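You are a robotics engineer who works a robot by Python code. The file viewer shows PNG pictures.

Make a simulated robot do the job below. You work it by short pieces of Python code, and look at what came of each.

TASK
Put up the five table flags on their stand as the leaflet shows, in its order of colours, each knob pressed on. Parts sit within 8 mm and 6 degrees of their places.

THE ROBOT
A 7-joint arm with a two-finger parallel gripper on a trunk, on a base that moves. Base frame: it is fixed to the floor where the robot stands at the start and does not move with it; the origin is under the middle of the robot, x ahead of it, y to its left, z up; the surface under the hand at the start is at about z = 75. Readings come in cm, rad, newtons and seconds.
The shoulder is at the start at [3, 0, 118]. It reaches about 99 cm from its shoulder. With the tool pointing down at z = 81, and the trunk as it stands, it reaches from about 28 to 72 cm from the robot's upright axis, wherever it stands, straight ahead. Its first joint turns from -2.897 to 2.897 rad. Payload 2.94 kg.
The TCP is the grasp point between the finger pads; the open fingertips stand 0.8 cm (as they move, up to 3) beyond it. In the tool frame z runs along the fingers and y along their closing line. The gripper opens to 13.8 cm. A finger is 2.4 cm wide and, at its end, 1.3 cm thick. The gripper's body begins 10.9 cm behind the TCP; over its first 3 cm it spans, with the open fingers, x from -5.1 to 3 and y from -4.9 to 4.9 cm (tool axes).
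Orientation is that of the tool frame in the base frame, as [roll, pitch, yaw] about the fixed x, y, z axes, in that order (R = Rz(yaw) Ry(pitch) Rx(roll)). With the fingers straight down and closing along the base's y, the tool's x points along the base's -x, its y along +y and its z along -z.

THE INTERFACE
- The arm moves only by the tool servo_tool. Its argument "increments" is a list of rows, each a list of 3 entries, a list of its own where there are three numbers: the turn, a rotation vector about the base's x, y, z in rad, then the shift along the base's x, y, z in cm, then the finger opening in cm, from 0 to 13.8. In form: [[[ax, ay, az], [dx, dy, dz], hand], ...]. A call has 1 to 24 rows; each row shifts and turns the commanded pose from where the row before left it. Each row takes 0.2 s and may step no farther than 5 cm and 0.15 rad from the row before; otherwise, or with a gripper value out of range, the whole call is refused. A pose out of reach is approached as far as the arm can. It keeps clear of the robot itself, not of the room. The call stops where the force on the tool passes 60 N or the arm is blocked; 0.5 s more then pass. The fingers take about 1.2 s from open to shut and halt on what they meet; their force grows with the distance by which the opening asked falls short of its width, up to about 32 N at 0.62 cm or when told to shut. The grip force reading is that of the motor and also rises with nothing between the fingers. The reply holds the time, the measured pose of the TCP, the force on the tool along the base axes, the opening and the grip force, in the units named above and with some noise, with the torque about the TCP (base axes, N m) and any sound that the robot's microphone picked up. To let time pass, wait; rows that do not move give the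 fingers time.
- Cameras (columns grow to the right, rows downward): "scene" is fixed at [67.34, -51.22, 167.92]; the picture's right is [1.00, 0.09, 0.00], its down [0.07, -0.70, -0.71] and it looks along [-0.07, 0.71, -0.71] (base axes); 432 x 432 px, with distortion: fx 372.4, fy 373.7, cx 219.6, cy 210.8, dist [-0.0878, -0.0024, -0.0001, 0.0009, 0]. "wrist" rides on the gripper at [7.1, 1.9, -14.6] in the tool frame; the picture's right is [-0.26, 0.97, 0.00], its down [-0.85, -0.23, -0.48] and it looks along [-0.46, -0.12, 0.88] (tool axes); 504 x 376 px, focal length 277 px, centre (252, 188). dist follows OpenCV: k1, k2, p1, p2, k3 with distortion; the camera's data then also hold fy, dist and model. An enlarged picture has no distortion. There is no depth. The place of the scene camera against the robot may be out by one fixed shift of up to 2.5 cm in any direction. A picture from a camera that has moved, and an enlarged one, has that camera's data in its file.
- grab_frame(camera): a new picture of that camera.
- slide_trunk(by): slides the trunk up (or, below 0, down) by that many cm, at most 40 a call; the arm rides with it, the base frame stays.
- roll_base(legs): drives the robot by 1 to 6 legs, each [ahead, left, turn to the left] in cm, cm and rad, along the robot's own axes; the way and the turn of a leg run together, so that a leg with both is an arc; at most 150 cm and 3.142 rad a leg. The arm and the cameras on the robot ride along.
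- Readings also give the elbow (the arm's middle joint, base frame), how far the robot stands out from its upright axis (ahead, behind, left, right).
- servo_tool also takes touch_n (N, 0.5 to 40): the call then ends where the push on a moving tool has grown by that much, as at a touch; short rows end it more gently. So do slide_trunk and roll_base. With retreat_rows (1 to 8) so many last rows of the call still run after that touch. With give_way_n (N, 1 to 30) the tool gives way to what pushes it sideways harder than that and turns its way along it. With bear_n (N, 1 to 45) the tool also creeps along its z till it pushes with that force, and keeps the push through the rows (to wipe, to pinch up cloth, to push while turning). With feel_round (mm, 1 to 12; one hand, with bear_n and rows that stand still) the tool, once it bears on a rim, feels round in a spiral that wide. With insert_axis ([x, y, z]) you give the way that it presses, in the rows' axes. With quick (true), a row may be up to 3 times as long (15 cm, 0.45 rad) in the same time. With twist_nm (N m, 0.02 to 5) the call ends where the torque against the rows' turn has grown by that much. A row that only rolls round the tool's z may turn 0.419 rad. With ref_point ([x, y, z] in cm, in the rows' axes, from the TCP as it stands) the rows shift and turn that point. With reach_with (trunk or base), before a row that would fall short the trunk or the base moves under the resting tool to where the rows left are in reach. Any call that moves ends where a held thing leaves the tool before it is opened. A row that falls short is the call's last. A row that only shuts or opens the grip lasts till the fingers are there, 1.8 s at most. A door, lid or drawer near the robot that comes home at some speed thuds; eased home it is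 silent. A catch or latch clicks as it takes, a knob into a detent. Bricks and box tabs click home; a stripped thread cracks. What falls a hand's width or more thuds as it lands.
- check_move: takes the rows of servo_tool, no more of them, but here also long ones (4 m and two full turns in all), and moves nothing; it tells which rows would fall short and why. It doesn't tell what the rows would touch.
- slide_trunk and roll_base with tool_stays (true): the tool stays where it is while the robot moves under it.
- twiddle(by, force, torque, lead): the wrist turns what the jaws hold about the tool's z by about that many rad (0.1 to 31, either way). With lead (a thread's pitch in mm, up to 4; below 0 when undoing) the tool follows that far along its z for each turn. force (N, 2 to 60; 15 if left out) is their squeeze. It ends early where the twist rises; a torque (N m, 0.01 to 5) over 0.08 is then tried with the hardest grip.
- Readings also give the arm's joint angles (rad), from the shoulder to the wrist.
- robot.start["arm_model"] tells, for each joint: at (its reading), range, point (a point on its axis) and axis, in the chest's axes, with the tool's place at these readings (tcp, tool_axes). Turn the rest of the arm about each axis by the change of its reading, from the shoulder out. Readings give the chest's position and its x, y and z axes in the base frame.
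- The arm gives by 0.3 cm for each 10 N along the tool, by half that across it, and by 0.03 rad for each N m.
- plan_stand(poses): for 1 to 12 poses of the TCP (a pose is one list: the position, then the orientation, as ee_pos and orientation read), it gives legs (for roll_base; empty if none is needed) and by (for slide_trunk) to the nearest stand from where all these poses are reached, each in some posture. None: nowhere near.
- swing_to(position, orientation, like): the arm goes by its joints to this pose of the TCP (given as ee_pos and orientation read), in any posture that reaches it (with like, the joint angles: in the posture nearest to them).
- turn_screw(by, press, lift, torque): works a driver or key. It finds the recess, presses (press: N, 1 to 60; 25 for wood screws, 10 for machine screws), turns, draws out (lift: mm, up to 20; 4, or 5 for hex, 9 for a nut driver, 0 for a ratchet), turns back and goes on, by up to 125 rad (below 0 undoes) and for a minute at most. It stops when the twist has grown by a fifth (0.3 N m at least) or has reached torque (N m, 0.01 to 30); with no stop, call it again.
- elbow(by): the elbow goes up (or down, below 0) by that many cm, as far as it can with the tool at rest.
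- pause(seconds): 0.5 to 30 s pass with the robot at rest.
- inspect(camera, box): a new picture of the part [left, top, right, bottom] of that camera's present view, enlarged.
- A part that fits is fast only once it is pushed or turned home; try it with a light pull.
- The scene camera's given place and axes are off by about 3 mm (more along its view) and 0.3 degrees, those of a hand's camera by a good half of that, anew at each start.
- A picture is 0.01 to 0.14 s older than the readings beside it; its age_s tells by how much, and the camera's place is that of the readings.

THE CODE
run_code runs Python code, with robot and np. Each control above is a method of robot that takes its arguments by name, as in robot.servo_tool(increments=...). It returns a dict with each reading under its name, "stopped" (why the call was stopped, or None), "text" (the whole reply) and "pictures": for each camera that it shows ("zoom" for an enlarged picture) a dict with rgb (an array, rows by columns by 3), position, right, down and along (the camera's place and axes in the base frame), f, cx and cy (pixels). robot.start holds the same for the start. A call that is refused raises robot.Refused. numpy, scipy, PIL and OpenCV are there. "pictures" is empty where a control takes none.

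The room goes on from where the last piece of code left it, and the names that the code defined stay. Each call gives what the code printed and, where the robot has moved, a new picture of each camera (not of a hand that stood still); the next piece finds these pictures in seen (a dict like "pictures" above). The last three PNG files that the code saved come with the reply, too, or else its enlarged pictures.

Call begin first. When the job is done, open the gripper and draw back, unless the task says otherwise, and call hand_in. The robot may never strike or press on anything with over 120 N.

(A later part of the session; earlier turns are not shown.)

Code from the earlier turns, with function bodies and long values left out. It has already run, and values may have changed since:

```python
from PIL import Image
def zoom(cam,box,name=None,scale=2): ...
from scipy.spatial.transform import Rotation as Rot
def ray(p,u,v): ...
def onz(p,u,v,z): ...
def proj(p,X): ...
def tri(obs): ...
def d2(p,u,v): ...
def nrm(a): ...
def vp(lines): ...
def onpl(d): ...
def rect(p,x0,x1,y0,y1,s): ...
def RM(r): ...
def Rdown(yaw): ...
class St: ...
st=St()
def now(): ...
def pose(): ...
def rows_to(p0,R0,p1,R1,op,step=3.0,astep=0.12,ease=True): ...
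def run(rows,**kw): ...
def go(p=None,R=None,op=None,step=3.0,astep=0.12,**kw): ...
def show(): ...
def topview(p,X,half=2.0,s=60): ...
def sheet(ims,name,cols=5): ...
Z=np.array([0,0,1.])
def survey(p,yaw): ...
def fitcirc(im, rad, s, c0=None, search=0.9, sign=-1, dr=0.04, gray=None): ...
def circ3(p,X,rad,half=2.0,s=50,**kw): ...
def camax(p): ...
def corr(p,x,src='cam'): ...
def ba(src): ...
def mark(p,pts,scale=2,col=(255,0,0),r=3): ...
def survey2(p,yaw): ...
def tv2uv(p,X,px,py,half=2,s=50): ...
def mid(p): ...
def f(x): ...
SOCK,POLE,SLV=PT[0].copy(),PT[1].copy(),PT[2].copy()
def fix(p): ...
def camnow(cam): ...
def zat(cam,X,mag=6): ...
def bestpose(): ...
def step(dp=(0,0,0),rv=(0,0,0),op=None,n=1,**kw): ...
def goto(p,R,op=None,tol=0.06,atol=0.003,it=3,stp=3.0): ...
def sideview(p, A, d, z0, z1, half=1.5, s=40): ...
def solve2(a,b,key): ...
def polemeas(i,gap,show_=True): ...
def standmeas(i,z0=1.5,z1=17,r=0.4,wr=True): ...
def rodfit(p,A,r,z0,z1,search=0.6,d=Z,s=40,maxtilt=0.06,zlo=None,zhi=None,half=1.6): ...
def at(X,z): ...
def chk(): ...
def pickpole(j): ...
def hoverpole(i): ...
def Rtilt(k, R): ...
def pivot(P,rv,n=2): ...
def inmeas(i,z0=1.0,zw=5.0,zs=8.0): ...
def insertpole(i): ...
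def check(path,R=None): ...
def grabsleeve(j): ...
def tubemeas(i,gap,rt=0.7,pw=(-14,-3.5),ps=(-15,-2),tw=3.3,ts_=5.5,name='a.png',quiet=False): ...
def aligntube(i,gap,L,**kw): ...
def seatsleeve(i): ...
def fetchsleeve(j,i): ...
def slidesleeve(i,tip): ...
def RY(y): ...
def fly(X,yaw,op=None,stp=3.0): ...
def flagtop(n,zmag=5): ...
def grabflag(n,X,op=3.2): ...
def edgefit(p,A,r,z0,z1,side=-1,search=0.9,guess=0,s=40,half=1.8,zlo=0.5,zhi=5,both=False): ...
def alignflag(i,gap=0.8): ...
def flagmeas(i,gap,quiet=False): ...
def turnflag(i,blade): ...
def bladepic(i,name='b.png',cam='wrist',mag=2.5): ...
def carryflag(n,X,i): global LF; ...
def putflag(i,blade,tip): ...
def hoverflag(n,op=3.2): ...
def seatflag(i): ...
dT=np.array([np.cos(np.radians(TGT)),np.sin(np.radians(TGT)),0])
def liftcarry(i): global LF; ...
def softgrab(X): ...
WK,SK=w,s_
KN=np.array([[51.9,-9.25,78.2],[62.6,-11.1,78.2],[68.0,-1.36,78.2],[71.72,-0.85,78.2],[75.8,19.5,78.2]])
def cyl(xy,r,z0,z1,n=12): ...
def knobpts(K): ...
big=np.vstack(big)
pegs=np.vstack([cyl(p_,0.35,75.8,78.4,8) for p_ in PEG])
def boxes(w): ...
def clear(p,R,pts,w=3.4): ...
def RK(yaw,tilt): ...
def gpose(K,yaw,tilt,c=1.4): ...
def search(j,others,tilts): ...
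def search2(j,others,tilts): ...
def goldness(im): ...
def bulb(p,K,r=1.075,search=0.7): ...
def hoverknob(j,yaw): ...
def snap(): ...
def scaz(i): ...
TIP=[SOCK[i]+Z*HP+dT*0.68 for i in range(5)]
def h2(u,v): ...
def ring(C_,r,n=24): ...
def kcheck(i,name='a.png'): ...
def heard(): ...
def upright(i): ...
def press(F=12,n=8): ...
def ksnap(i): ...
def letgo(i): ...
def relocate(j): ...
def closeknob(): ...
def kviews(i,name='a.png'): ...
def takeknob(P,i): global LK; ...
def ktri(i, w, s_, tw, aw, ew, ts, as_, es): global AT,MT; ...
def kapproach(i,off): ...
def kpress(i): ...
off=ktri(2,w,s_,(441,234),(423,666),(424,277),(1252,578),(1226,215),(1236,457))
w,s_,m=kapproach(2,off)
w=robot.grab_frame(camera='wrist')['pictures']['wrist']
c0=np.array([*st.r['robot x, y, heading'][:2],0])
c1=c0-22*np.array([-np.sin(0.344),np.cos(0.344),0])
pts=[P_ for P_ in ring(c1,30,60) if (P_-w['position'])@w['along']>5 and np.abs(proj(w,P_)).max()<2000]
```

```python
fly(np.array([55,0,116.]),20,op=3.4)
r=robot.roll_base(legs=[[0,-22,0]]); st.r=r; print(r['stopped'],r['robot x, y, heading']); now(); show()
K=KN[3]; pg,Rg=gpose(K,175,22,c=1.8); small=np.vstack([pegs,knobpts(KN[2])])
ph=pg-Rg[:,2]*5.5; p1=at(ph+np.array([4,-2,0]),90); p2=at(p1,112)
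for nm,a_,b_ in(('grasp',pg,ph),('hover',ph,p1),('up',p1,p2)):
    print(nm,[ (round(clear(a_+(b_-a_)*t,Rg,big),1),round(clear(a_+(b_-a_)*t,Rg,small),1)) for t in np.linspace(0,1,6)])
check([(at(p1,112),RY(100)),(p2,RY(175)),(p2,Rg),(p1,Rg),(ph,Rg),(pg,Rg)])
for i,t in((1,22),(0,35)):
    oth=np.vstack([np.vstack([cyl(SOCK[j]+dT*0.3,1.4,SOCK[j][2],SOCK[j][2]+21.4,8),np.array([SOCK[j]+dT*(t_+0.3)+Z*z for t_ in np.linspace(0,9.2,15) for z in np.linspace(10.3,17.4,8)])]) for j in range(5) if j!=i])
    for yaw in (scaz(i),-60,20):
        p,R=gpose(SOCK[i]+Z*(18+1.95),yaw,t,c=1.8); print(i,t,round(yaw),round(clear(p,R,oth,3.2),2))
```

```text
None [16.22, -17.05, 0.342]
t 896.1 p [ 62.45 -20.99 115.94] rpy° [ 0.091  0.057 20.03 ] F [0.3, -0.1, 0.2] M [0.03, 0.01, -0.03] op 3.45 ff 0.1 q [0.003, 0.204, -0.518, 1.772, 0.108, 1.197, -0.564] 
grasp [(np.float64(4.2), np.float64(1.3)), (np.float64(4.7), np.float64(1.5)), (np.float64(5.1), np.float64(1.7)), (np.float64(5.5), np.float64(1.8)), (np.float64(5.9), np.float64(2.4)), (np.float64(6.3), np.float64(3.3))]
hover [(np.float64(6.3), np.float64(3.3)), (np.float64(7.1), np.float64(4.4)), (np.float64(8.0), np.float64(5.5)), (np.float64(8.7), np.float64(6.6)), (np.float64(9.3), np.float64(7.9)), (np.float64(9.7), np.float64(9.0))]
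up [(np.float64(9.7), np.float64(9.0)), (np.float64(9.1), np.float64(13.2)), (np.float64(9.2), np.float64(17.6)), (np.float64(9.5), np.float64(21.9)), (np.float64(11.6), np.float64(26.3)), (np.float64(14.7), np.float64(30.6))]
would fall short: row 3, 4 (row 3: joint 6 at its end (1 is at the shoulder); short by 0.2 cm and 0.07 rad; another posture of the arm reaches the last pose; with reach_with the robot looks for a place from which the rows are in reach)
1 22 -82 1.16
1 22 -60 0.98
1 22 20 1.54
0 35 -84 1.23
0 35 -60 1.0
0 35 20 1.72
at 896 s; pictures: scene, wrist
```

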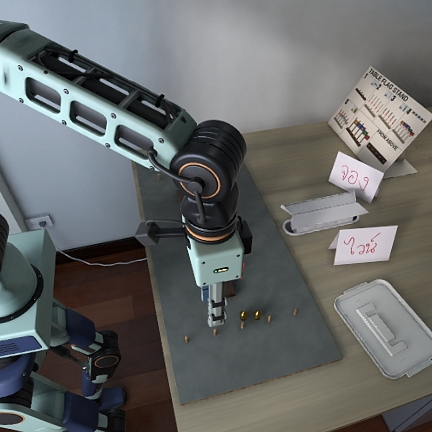

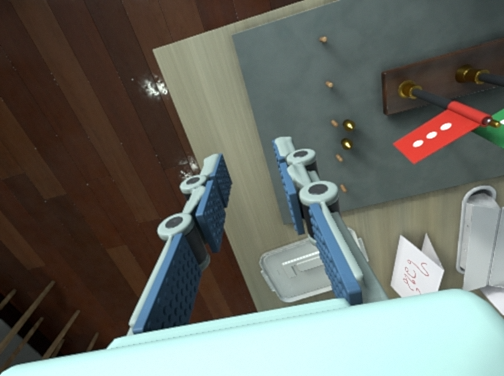

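```python
pf=np.array([72,-14,92.]); Rv=RY(175)
from scipy.spatial.transform import Slerp
def pathclear(a_,Ra,b_,Rb,pts,n=8,w=3.4):
    sl=Slerp([0,1],Rot.from_matrix(np.stack([Ra,Rb]))); return [round(float(clear(a_+(b_-a_)*t,sl(t).as_matrix(),pts,w)),1) for t in np.linspace(0,1,n)]
p1=ph+np.array([1.5,-5,1.5])
print(pathclear(at(pf,112),Rv,pf,Rv,big),pathclear(pf,Rv,at(pf,87),Rg,big),pathclear(at(pf,87),Rg,p1,Rg,big),pathclear(p1,Rg,ph,Rg,big),ph)
check([(at(pf,112),RY(100)),(at(pf,112),Rv),(pf,Rv),(at(pf,87),Rg),(p1,Rg),(ph,Rg),(pg,Rg)])
```

```text
[16.2, 14.5, 13.1, 12.3, 11.4, 10.6, 10.1, 10.1] [10.1, 10.0, 9.9, 9.9, 9.9, 10.0, 10.2, 10.5] [10.5, 9.7, 9.1, 8.5, 8.2, 8.0, 8.1, 8.3] [8.3, 8.0, 7.7, 7.4, 7.1, 6.9, 6.6, 6.3] [74.444 -1.088 84.568]
every row is in reach
at 896 s; pictures: scene, wrist
```

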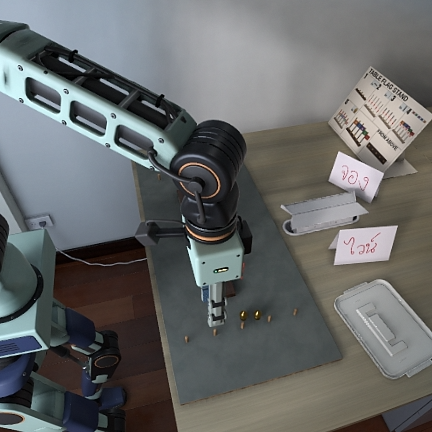

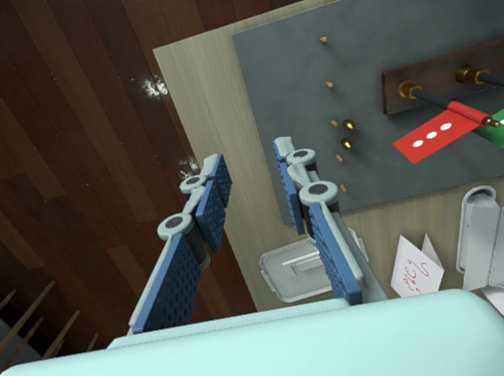

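```python
fly(at(pf,112),175); go(pf,Rv); chk(); go(at(pf,87),Rg,astep=0.08); chk(); show()
go(p1,Rg,step=2); chk(); goto(ph,Rg,stp=1.5,it=2); chk(); show(); print(st.r['elbow'])
w=zat('wrist',K,5); s_=zat('scene',K,10); p,R=pose()
pts=ring(at(K,75.8),0.8)+[at(K,79.2)]
sheet([mark(w,pts,1.7,col=(255,0,255),r=1),mark(s_,pts,1.7,col=(255,0,255),r=1)],'a.png')
```

```text
t 905.3 p [ 71.88 -14.05  86.93] rpy° [  0.091 -21.83  174.729] F [0.2, 0.5, -0.2] M [0.0, 0.02, 0.01] op 3.45 ff 0.1 q [0.483, 1.115, 0.297, 1.161, -0.225, 1.281, -2.899] 
goto err [-0.068  0.096  0.029] [0.151 0.173 0.399] it 1
t 910.6 p [74.55 -1.2  84.53] rpy° [  0.206 -21.83  174.557] F [0.9, -0.1, -0.6] M [-0.01, 0.01, 0.0] op 3.45 ff 0.0 q [0.265, 1.29, 0.326, 0.866, -0.202, 1.381, -2.744] 
[54.41, -12.43, 125.02]
at 911 s; pictures: scene, wrist, a.png
```

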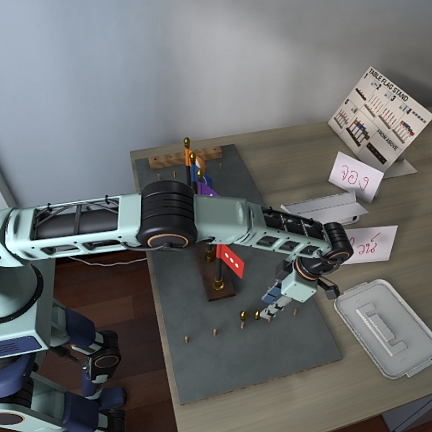

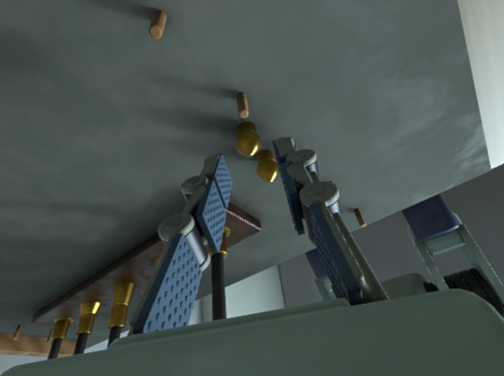

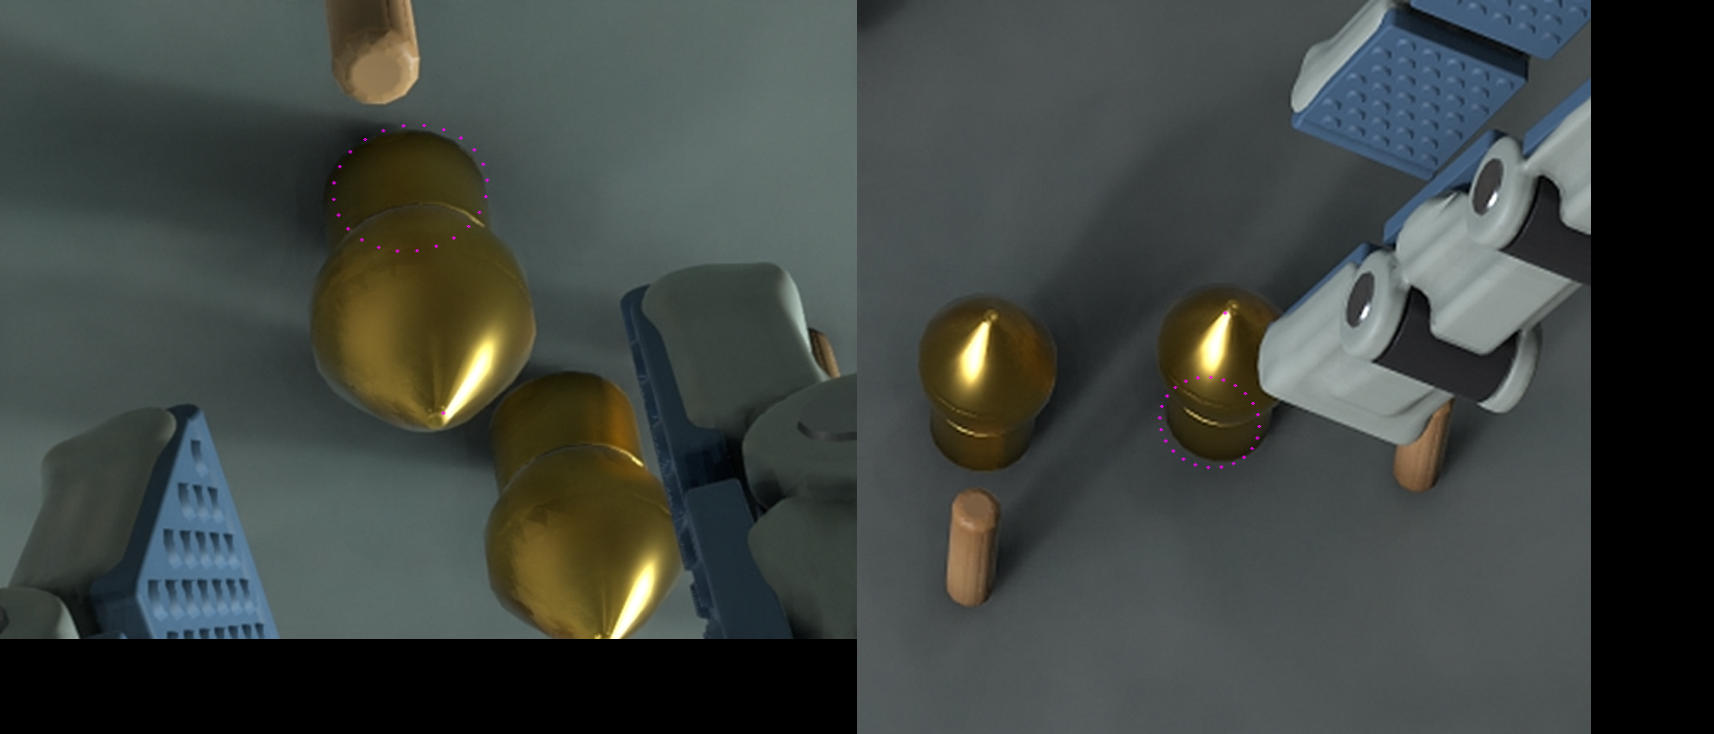

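```python
h17=lambda u,v:((u+.5)/1.7-.5,(v+.5)/1.7-.5)
ap,e=tri([(w,*h17(437,416)),(s_,*h17(375,306))]); print(ap,e)
K=at(ap,77.78); pg,Rg=gpose(K,175,22,c=1.8)
def tiltgrab(pg,Rg):
    goto(pg-Rg[:,2]*1.2,Rg,stp=1.0,it=2); chk()
    q,Q=bestpose(); step(pg-q,n=4,touch_n=5); chk(); now(); show()
    p,R=pose(); w=zat('wrist',p+R[:,2]*1.8,5); ims=[w['rgb']]
    closeknob(); ims.append(zat('wrist',p+R[:,2]*1.8,5)['rgb']); sheet(ims,'b.png')
tiltgrab(pg,Rg)
q,Q=bestpose(); MT=Q.T@(at(K,75.8)-q); AT=Q.T@(at(K,79.2)-q); print(MT,AT)
```

```text
[71.823 -0.809 79.337] [0.006, 0.006]
goto err [-0.066 -0.112  0.084] [ 0.168  0.158 -0.048] it 1
t 916.6 p [72.46 -0.9  79.39] rpy° [  0.263 -21.83  175.015] F [0.0, -0.3, -0.4] M [0.02, 0.01, 0.03] op 3.45 ff 0.0 q [0.267, 1.328, 0.323, 0.955, -0.216, 1.257, -2.737] 
t 919.6 p [72.46 -0.9  79.39] rpy° [  0.263 -21.83  175.015] F [-1.6, -0.4, -0.2] M [0.0, 0.01, 0.01] op 2.2 ff 3.6 q [0.267, 1.328, 0.323, 0.955, -0.216, 1.257, -2.737] 
t 921.4 p [72.46 -0.9  79.38] rpy° [  0.263 -21.83  175.015] F [-0.2, -0.3, -0.3] M [0.03, 0.01, 0.0] op 2.2 ff 30.9 q [0.267, 1.328, 0.323, 0.955, -0.216, 1.257, -2.737] 
[0.71  0.009 3.544] [-0.555  0.019  0.388]
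at 922 s; pictures: scene, wrist, b.png
```

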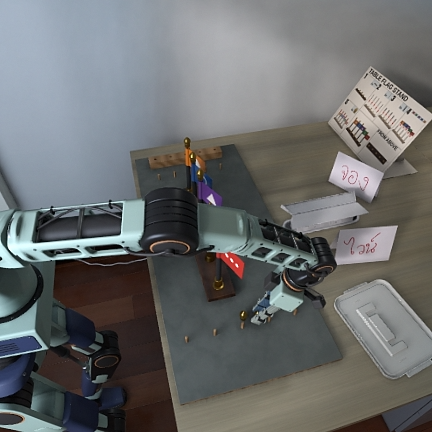

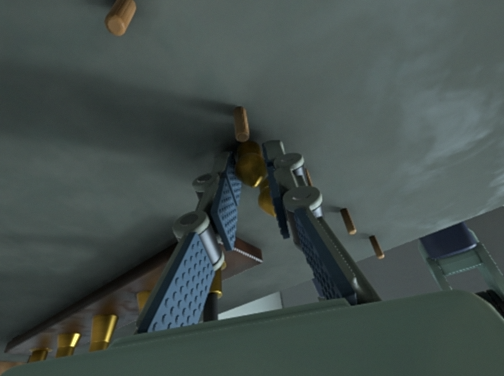

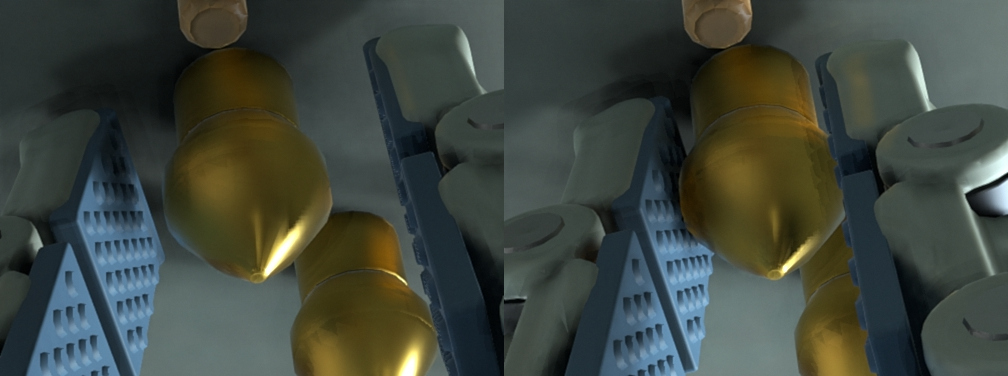

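```python
step((0.3,0,3.8),n=5,touch_n=6); chk()
go(p1+Z*0.5,Rg,step=1.5); chk(); go(at(pf,87),Rg,step=2); chk(); go(pf,Rv,astep=0.08); chk(); go(at(pf,114),Rv); chk()
fly(np.array([62,-2,114.]),scaz(1))
i=1; Rp=RK(scaz(1),22); hp=TIP[i]+Z*2.8-Rp@MT
check([(at(hp,114),Rp),(hp,Rp),(hp-Z*4.5,Rp)]); show()
```

```text
every row is in reach
t 939.0 p [ 61.93  -1.91 114.15] rpy° [  0.091  -0.115 -82.654] F [0.1, 0.0, -0.1] M [0.01, 0.01, 0.01] op 2.2 ff 31.1 q [-0.15, 0.236, -0.206, 1.758, 0.051, 1.154, 1.714]
at 939 s; pictures: scene, wrist
```

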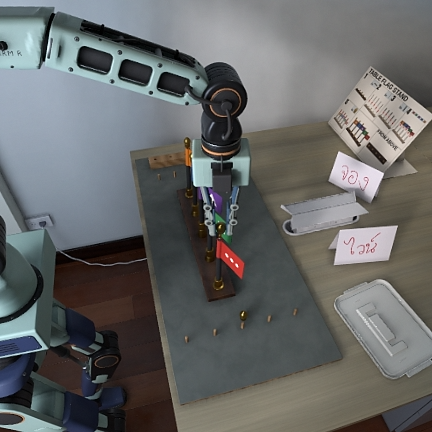

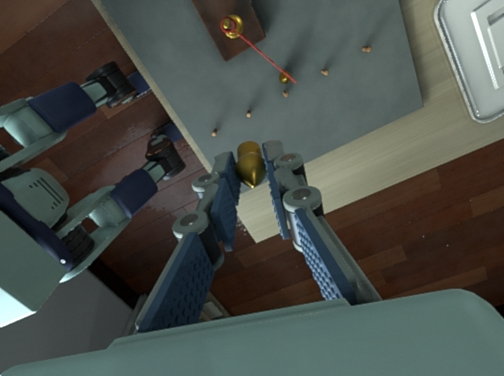

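```python
go(at(hp,114),Rp,astep=0.08); chk(); goto(hp,Rp,stp=1.5,it=2); chk(); show()
w,s_=kviews(1)
```

```text
goto err [ 0.024 -0.1    0.126] [ 0.268 -0.042 -0.18 ] it 1
t 944.8 p [ 57.4   16.79 107.73] rpy° [ -0.023 -22.231 -81.967] F [-0.1, -0.7, 0.0] M [-0.01, -0.01, -0.03] op 2.2 ff 30.8 q [-0.606, 0.625, -0.126, 1.408, -0.227, 1.374, 2.34]
at 945 s; pictures: scene, wrist, a.png
```

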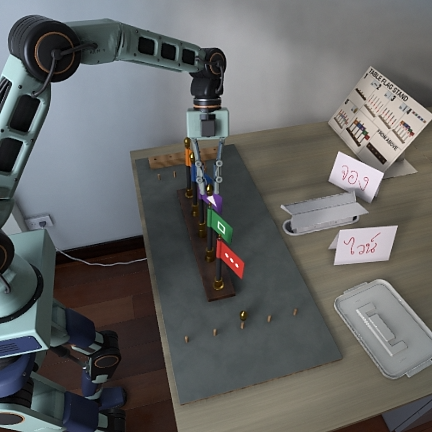

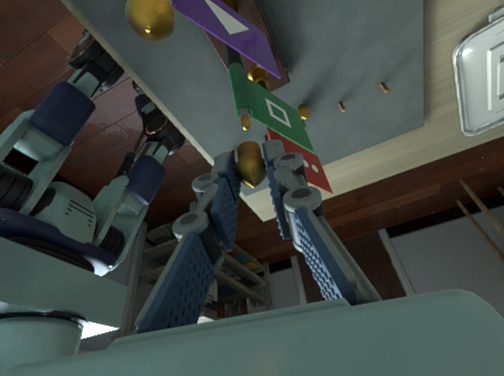

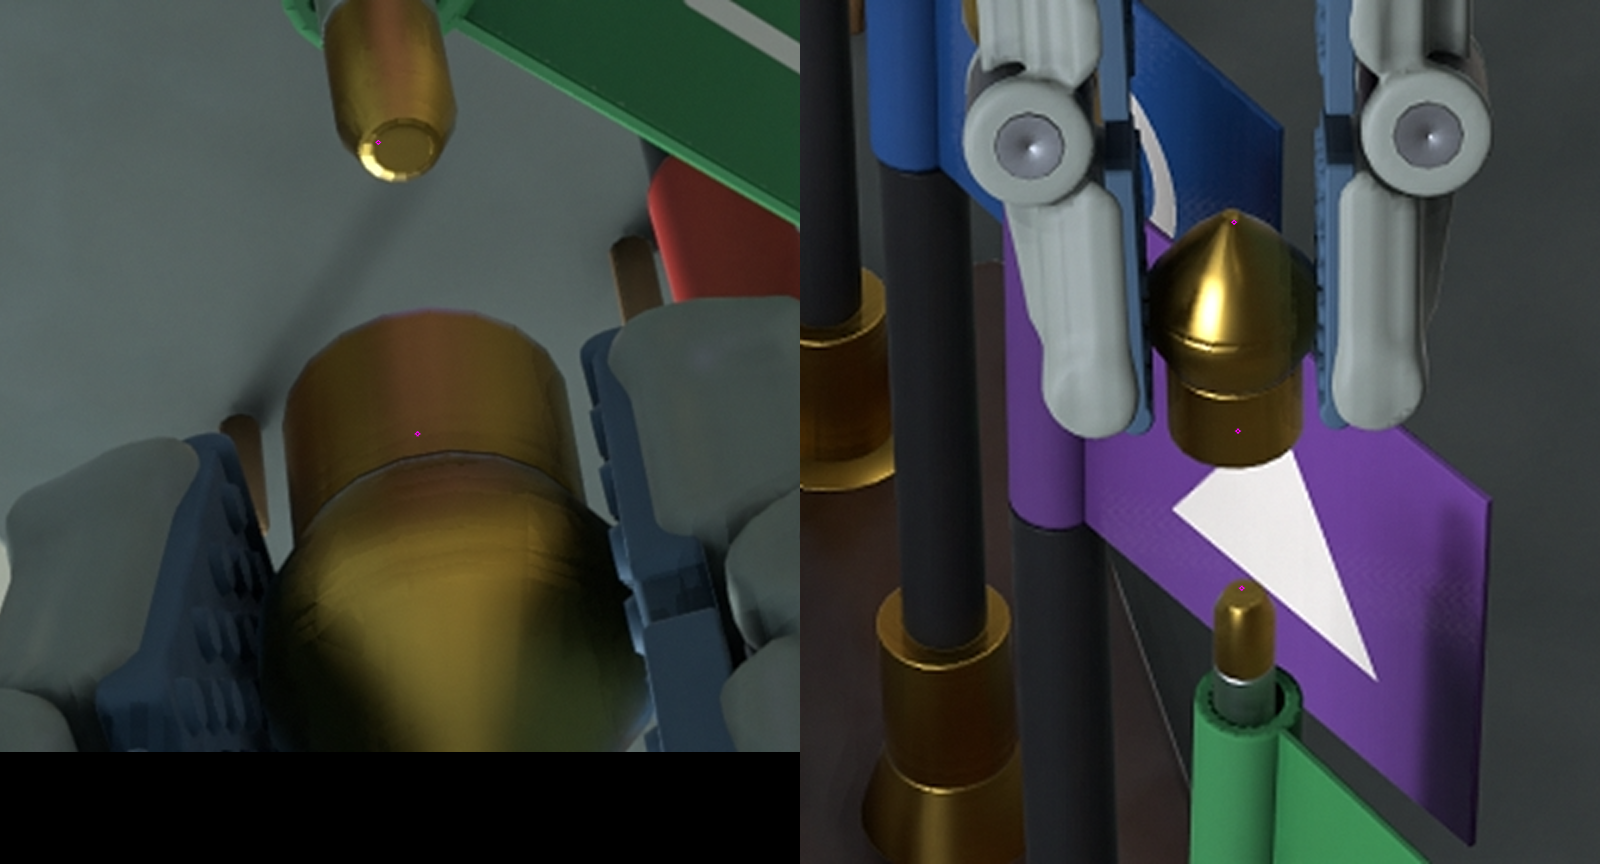

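```python
def kviews(i,name='a.png',wm=4.5):
    p,R=pose(); Cn=(TIP[i]+p+R@AT)/2; w=zat('wrist',Cn,wm); s_=zat('scene',Cn,10)
    pts=[TIP[i],p+R@AT,p+R@MT]
    a_=mark(w,pts,2,col=(255,0,255),r=2)[:,100:900]; b_=mark(s_,pts,2,col=(255,0,255),r=2)[:,:800]
    sheet([a_,b_],name); return w,s_
w,s_=kviews(1)
```

```text
at 945 s; pictures: a.png
```

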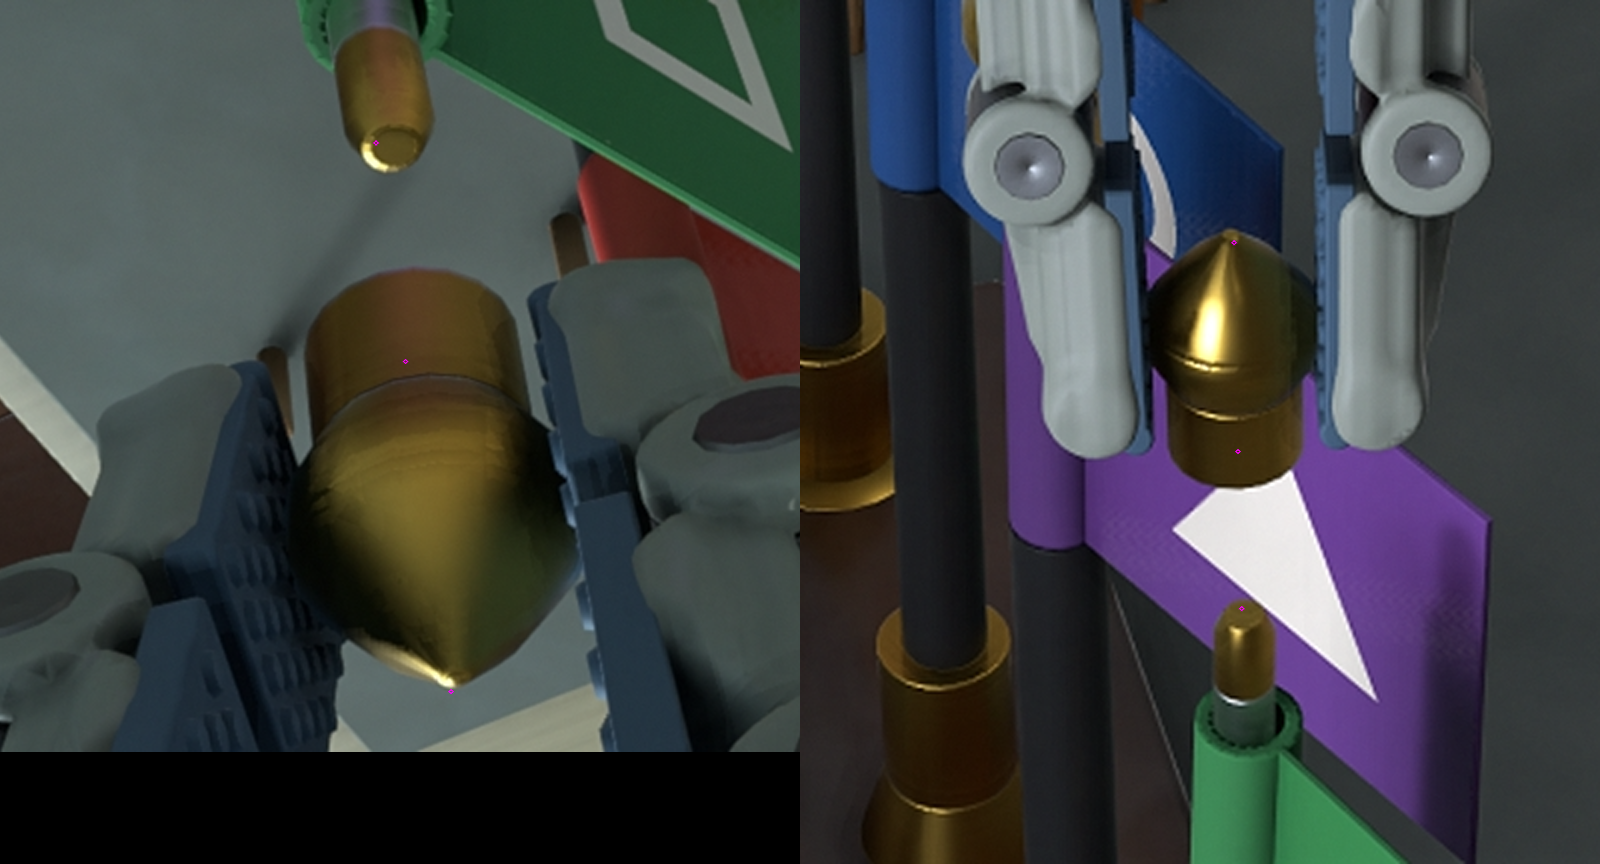

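```python
off=ktri(1,w,s_,(393,149),(454,677),(412,267),(1244,613),(1231,235),(1236,488))
w,s_,m=kapproach(1,off)
```

```text
tip-socket [ 0.578 -0.569 19.26 ] [0.046, 0.046] axis [-0.015  0.035  3.401] [0.043, 0.043] [0.052, 0.052] mouth-tip [-0.073  0.196  2.704]
mouth-tip by pose [-0.069  0.067  0.547]
at 948 s; pictures: scene, wrist, a.png
```

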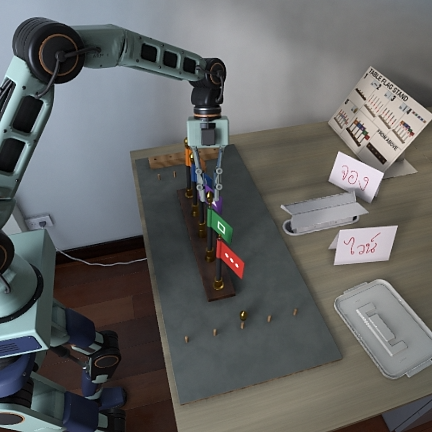

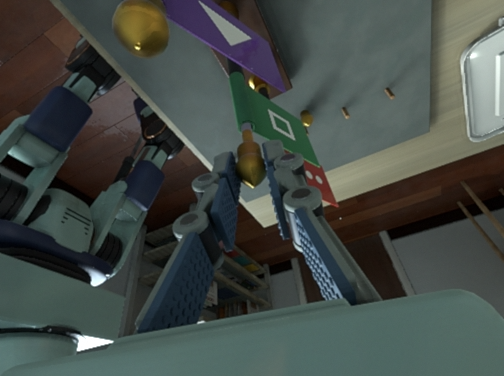

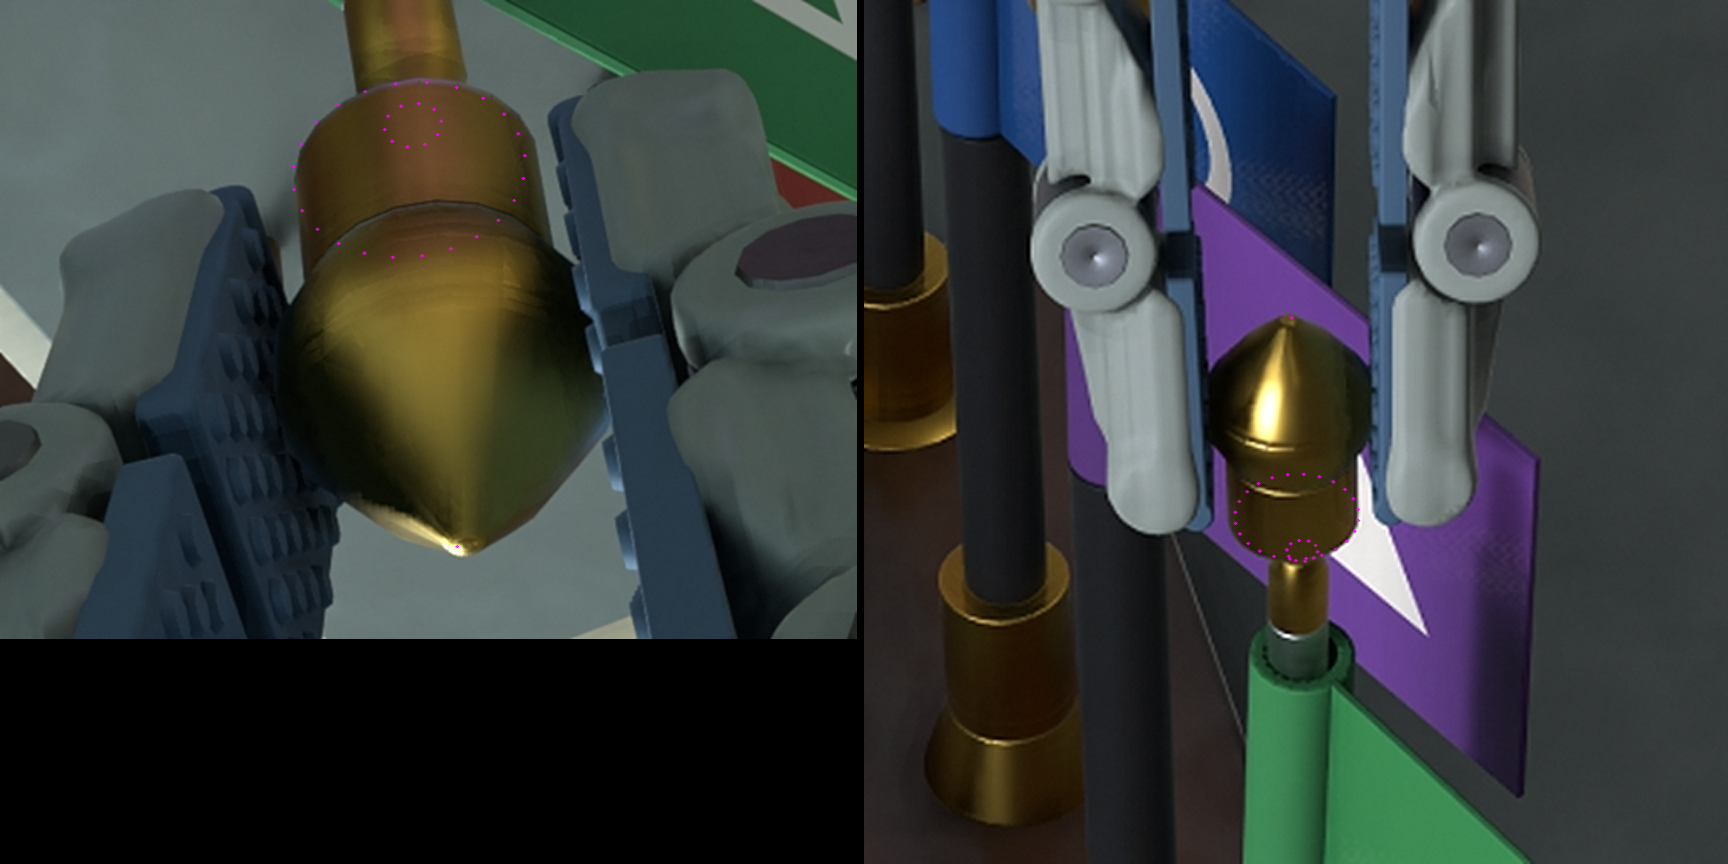

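```python
kpress(1); letgo(1)
```

```text
STOP: stopped in row 22: the force on the tool changed by as much as was asked; the commanded pose now lies on the row's line, as far along as the tool got
['heard: snap']
mouth-tip [-0.116  0.111 -1.116]
t 956.7 p [ 56.9   17.07 103.7 ] rpy° [  0.091 -22.173 -82.139] F [-0.3, -0.3, 1.0] M [-0.12, -0.06, -0.04] op 2.2 ff 31.1 q [-0.616, 0.667, -0.127, 1.457, -0.222, 1.285, 2.37] 
z 103.7 F [0.08, -0.33, 2.22]
z 103.69 F [0.26, -0.77, 6.68]
z 103.69 F [-0.26, -0.46, 8.43]
z 103.69 F [0.32, -0.03, 10.89]
z 103.68 F [-0.43, -0.13, 12.85]
depth 1.2226623966691221
[0.34, -0.29, -0.58]
STOP: stopped in row 8: the force on the tool changed by as much as was asked; the commanded pose now lies on the row's line, as far along as the tool got
t 966.2 p [ 56.98  17.12 103.75] rpy° [  0.034 -22.059 -82.139] F [-0.2, 0.5, -0.2] M [-0.04, 0.0, 0.01] op 2.2 ff 30.8 q [-0.616, 0.665, -0.129, 1.457, -0.218, 1.283, 2.367] 
off axis [-0.028  0.11 ]
at 973 s; pictures: scene, wrist, a.png, c.png
```

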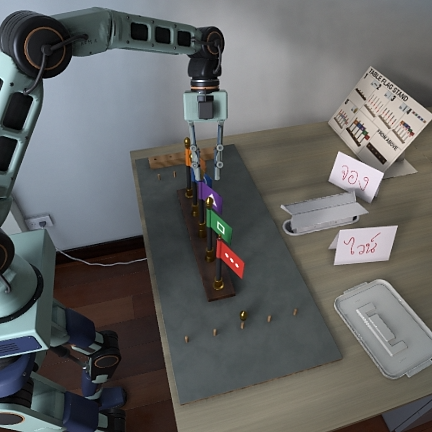

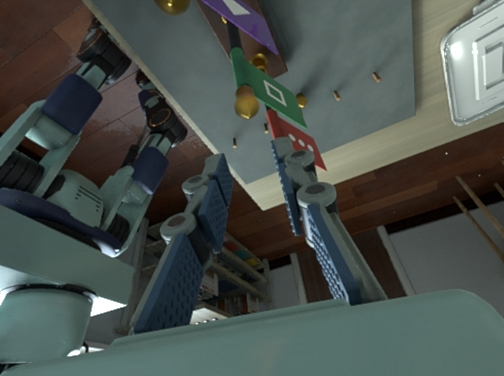

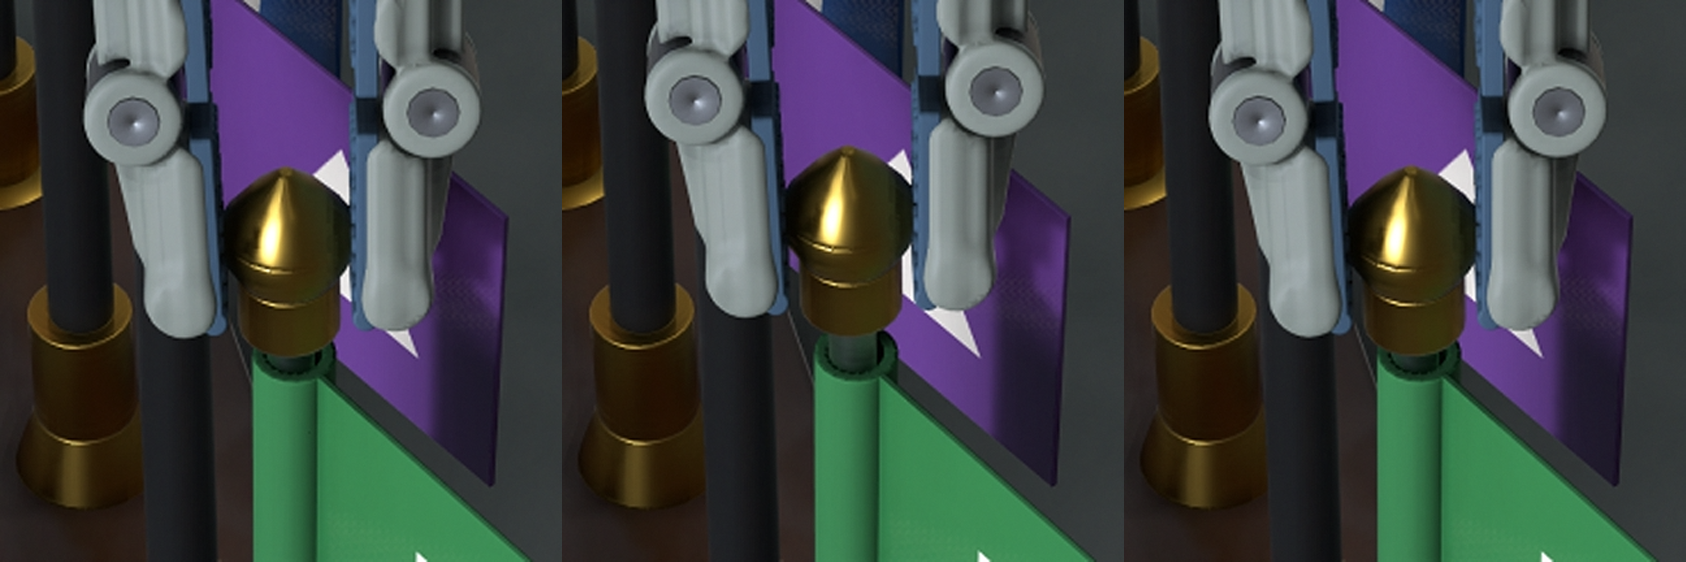

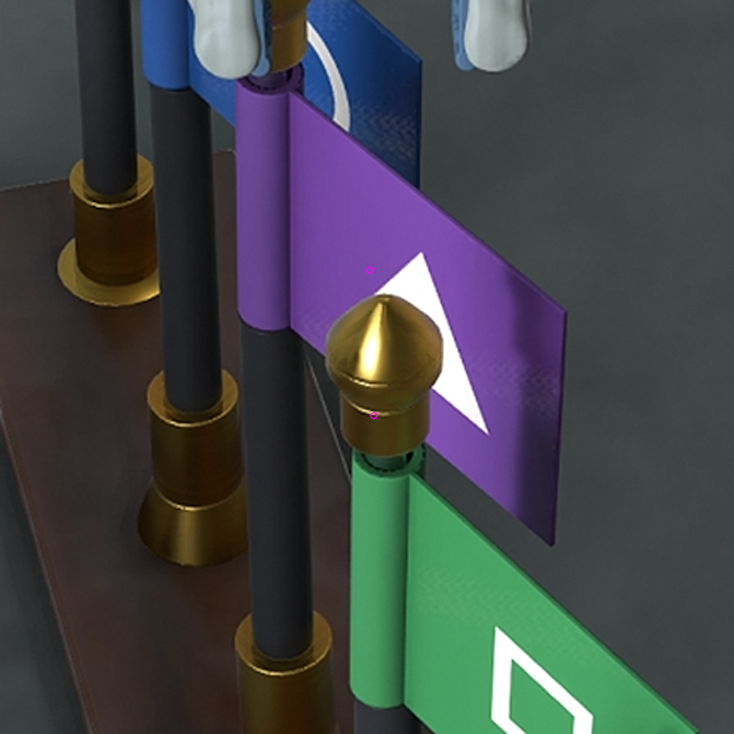

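```python
go(at(pose()[0],114),RY(st.yaw),astep=0.08); chk()
K=KN[2]; pg,Rg=gpose(K,90,35,c=1.8); ph=pg-Rg[:,2]*5.5; Rv=RY(90); pf=np.array([68,-17,92.])
cl=[pathclear(at(pf,112),Rv,pf,Rv,big),pathclear(pf,Rv,at(pf,87),Rg,big),pathclear(at(pf,87),Rg,ph,Rg,big),pathclear(ph,Rg,pg,Rg,big),pathclear(pg,Rg,pg+Z*3.5,Rg,big)]
print(cl,pathclear(at(pf,87),Rg,ph,Rg,pegs),pathclear(ph,Rg,pg,Rg,pegs),ph,pg)
check([(at(pf,114),RY(0)),(at(pf,112),Rv),(pf,Rv),(at(pf,87),Rg),(ph,Rg),(pg,Rg)])
assert min(map(min,cl))>3
fly(at(pf,113),90,op=3.4); go(pf,Rv); chk(); go(at(pf,87),Rg,astep=0.08); chk()
goto(ph,Rg,stp=1.5,it=2); chk(); show()
w=zat('wrist',K,5); pts=ring(at(K,75.8),0.8)+[at(K,79.25)]
Image.fromarray(mark(w,pts,1.7,col=(255,0,255),r=1)).save('a.png')
print(onz(SK,*proj(SK,np.array([49+(1376-900)/25,13-343/25,78.2])),79.3))
```

```text
[[19.7, 18.3, 17.2, 16.6, 16.3, 15.9, 14.3, 13.1], [13.1, 13.9, 14.8, 15.6, 16.1, 16.1, 16.1, 16.1], [16.1, 14.8, 13.5, 12.4, 11.2, 10.0, 8.9, 7.8], [7.8, 7.6, 7.1, 6.6, 6.2, 5.7, 5.3, 4.8], [4.8, 4.8, 4.8, 4.8, 4.8, 4.8, 4.8, 4.8]] [10.8, 9.5, 8.3, 7.1, 6.0, 5.1, 3.9, 2.8] [2.8, 2.2, 1.7, 1.5, 1.5, 1.5, 1.5, 1.4] [68.    -5.547 83.78 ] [68.    -2.392 79.274]
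every row is in reach
goto err [ 0.174 -0.12   0.073] [ 0.204 -0.395 -0.195] it 1
t 988.8 p [67.74 -5.38 83.75] rpy° [  0.492 -34.721  89.988] F [-0.3, 0.0, 0.6] M [0.0, 0.02, -0.05] op 3.38 ff 0.1 q [0.852, 1.042, 0.536, 1.759, 0.258, 0.56, -1.991] 
[68.018 -1.355 79.3  ]
at 989 s; pictures: scene, wrist, a.png
```

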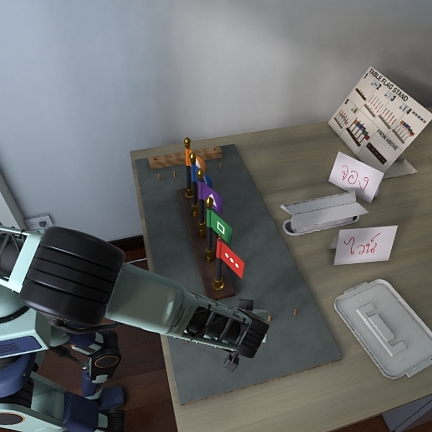

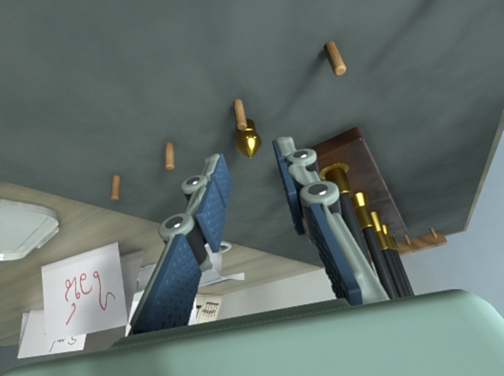

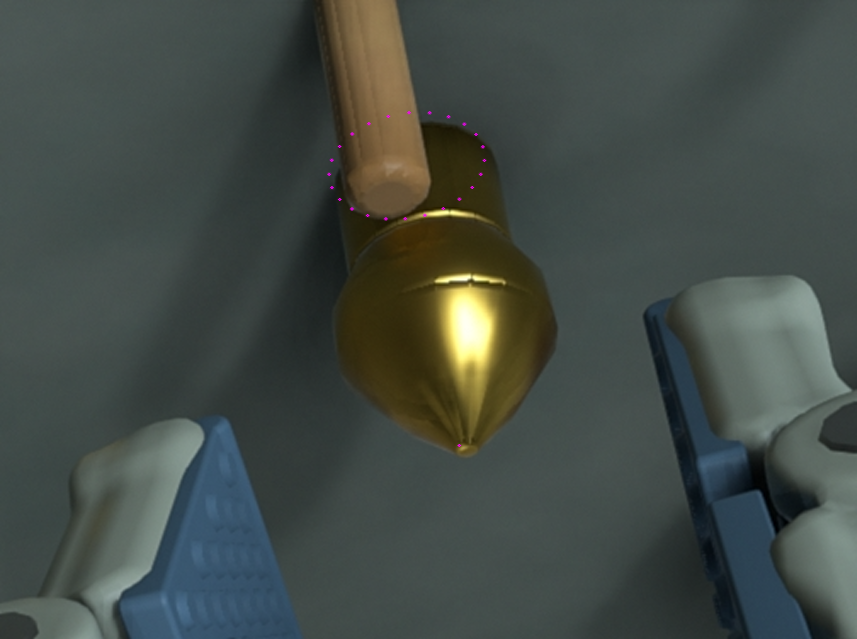

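```python
ap=onz(w,*h17(467,450),79.25); print(ap)
K=at((ap+np.array([68.02,-1.3,79.25]))/2,77.85); pg,Rg=gpose(K,90,35,c=1.85)
tiltgrab(pg,Rg)
q,Q=bestpose(); MT=Q.T@(at(K,75.8)-q); AT=Q.T@(at(K,79.2)-q); print(MT,AT)
```

```text
[67.945 -1.243 79.25 ]
goto err [-0.068  0.021 -0.025] [0.221 0.003 0.236] it 1
t 995.0 p [67.99 -2.22 79.38] rpy° [  0.091 -34.779  89.816] F [-0.5, 0.8, -0.6] M [0.02, 0.0, 0.02] op 3.38 ff 0.0 q [0.794, 1.152, 0.536, 1.724, 0.253, 0.459, -1.99] 
t 997.9 p [67.99 -2.22 79.38] rpy° [ -0.034 -34.779  90.389] F [-0.6, -0.4, 0.7] M [-0.04, -0.02, 0.01] op 2.18 ff 3.9 q [0.792, 1.154, 0.534, 1.719, 0.248, 0.468, -1.991] 
t 999.6 p [67.99 -2.22 79.38] rpy° [ -0.034 -34.779  90.389] F [-0.1, 0.3, -0.4] M [0.0, 0.01, 0.0] op 2.18 ff 31.1 q [0.792, 1.154, 0.534, 1.719, 0.248, 0.468, -1.991] 
[ 1.177 -0.01   3.492] [-0.766 -0.013  0.701]
at 1000 s; pictures: scene, wrist, b.png
```

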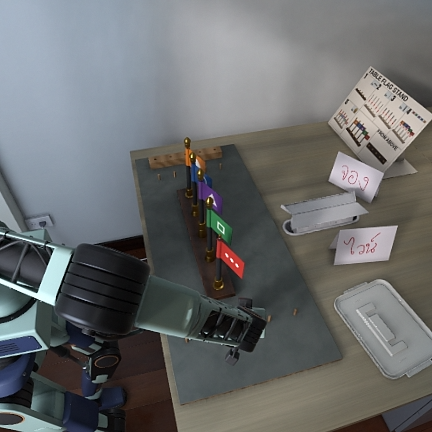

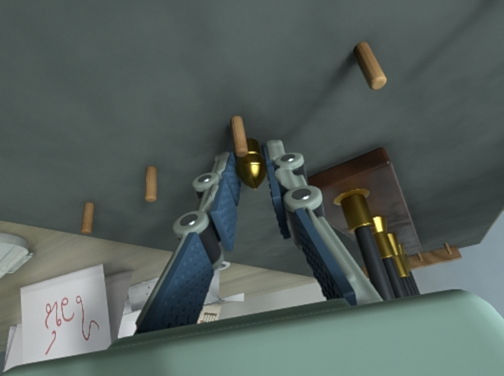

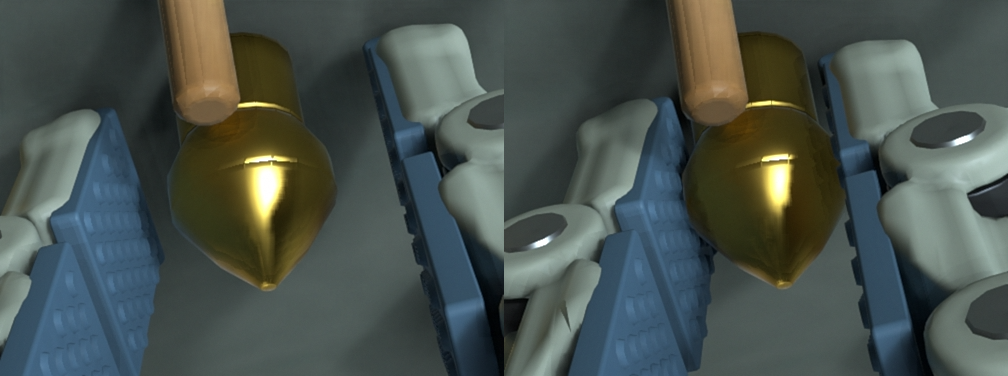

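```python
step((0,0,4.0),n=5,touch_n=6); chk()
go(at(pf,87),Rg,step=1.5); chk(); go(pf,Rv,astep=0.08); chk(); go(at(pf,114),Rv); chk()
fly(np.array([63,-6,114.]),scaz(0)); show()
i=0; Rp=RK(scaz(0),34.8); hp=TIP[i]+Z*2.8-Rp@MT
oth=np.vstack([np.vstack([cyl(SOCK[j]+dT*0.4,1.5,SOCK[j][2],SOCK[j][2]+21.4,8),np.array([SOCK[j]+dT*(t_+0.3)+Z*z for t_ in np.linspace(0,9.2,15) for z in np.linspace(10.3,17.4,8)])]) for j in range(1,5)])
pp=SOCK[0]+Z*18-Rp@MT; q=(oth-pp)@Rp
print([round(float(np.linalg.norm(np.maximum(np.maximum(np.array(lo)-q,q-np.array(hi)),0),axis=1).min()),1) for lo,hi in boxes(3.2)])
print(pathclear(pose()[0],pose()[1],at(hp,114),Rp,oth))
check([(at(hp,114),Rp),(hp,Rp),(hp-Z*4.5,Rp)])
```

```text
t 1016.4 p [ 63.13  -6.21 114.  ] rpy° [ -0.091  -0.115 -84.259] F [-0.3, 0.4, -0.4] M [-0.03, -0.01, -0.01] op 2.18 ff 31.0 q [-0.058, 0.237, -0.208, 1.758, 0.052, 1.155, 1.648] 
[4.4, 3.1, 1.3, 1.8, 3.1, 4.4, 5.5, 4.0, 10.6]
[18.7, 17.2, 15.9, 14.7, 13.6, 12.6, 11.9, 10.6]
every row is in reach
at 1016 s; pictures: scene, wrist
```

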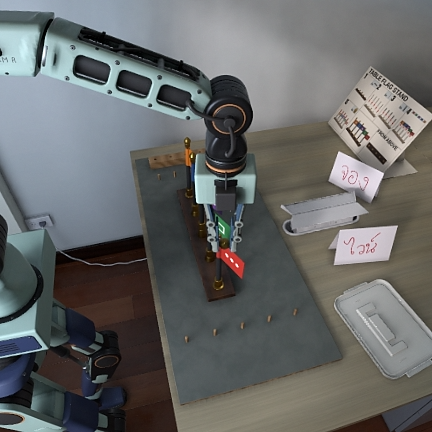

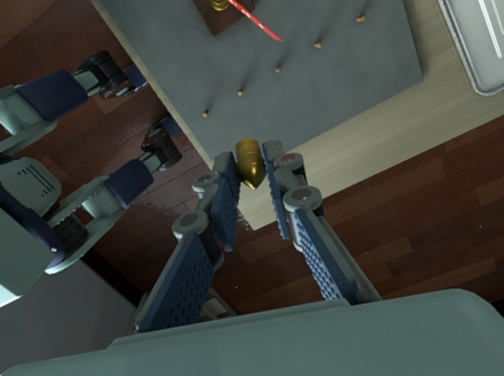

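```python
go(at(hp,114),Rp,astep=0.08); chk(); goto(hp,Rp,stp=1.5,it=2); chk(); show()
w,s_=kviews(0,wm=4)
```

```text
goto err [-0.012  0.041  0.01 ] [ 0.285 -0.003  0.198] it 1
t 1022.7 p [ 60.92   7.89 106.43] rpy° [ -0.034 -35.008 -84.431] F [-0.4, 0.1, 0.3] M [-0.01, 0.02, -0.02] op 2.18 ff 30.9 q [-0.548, 0.668, -0.166, 1.464, -0.38, 1.414, 2.347]
at 1023 s; pictures: scene, wrist, a.png
```

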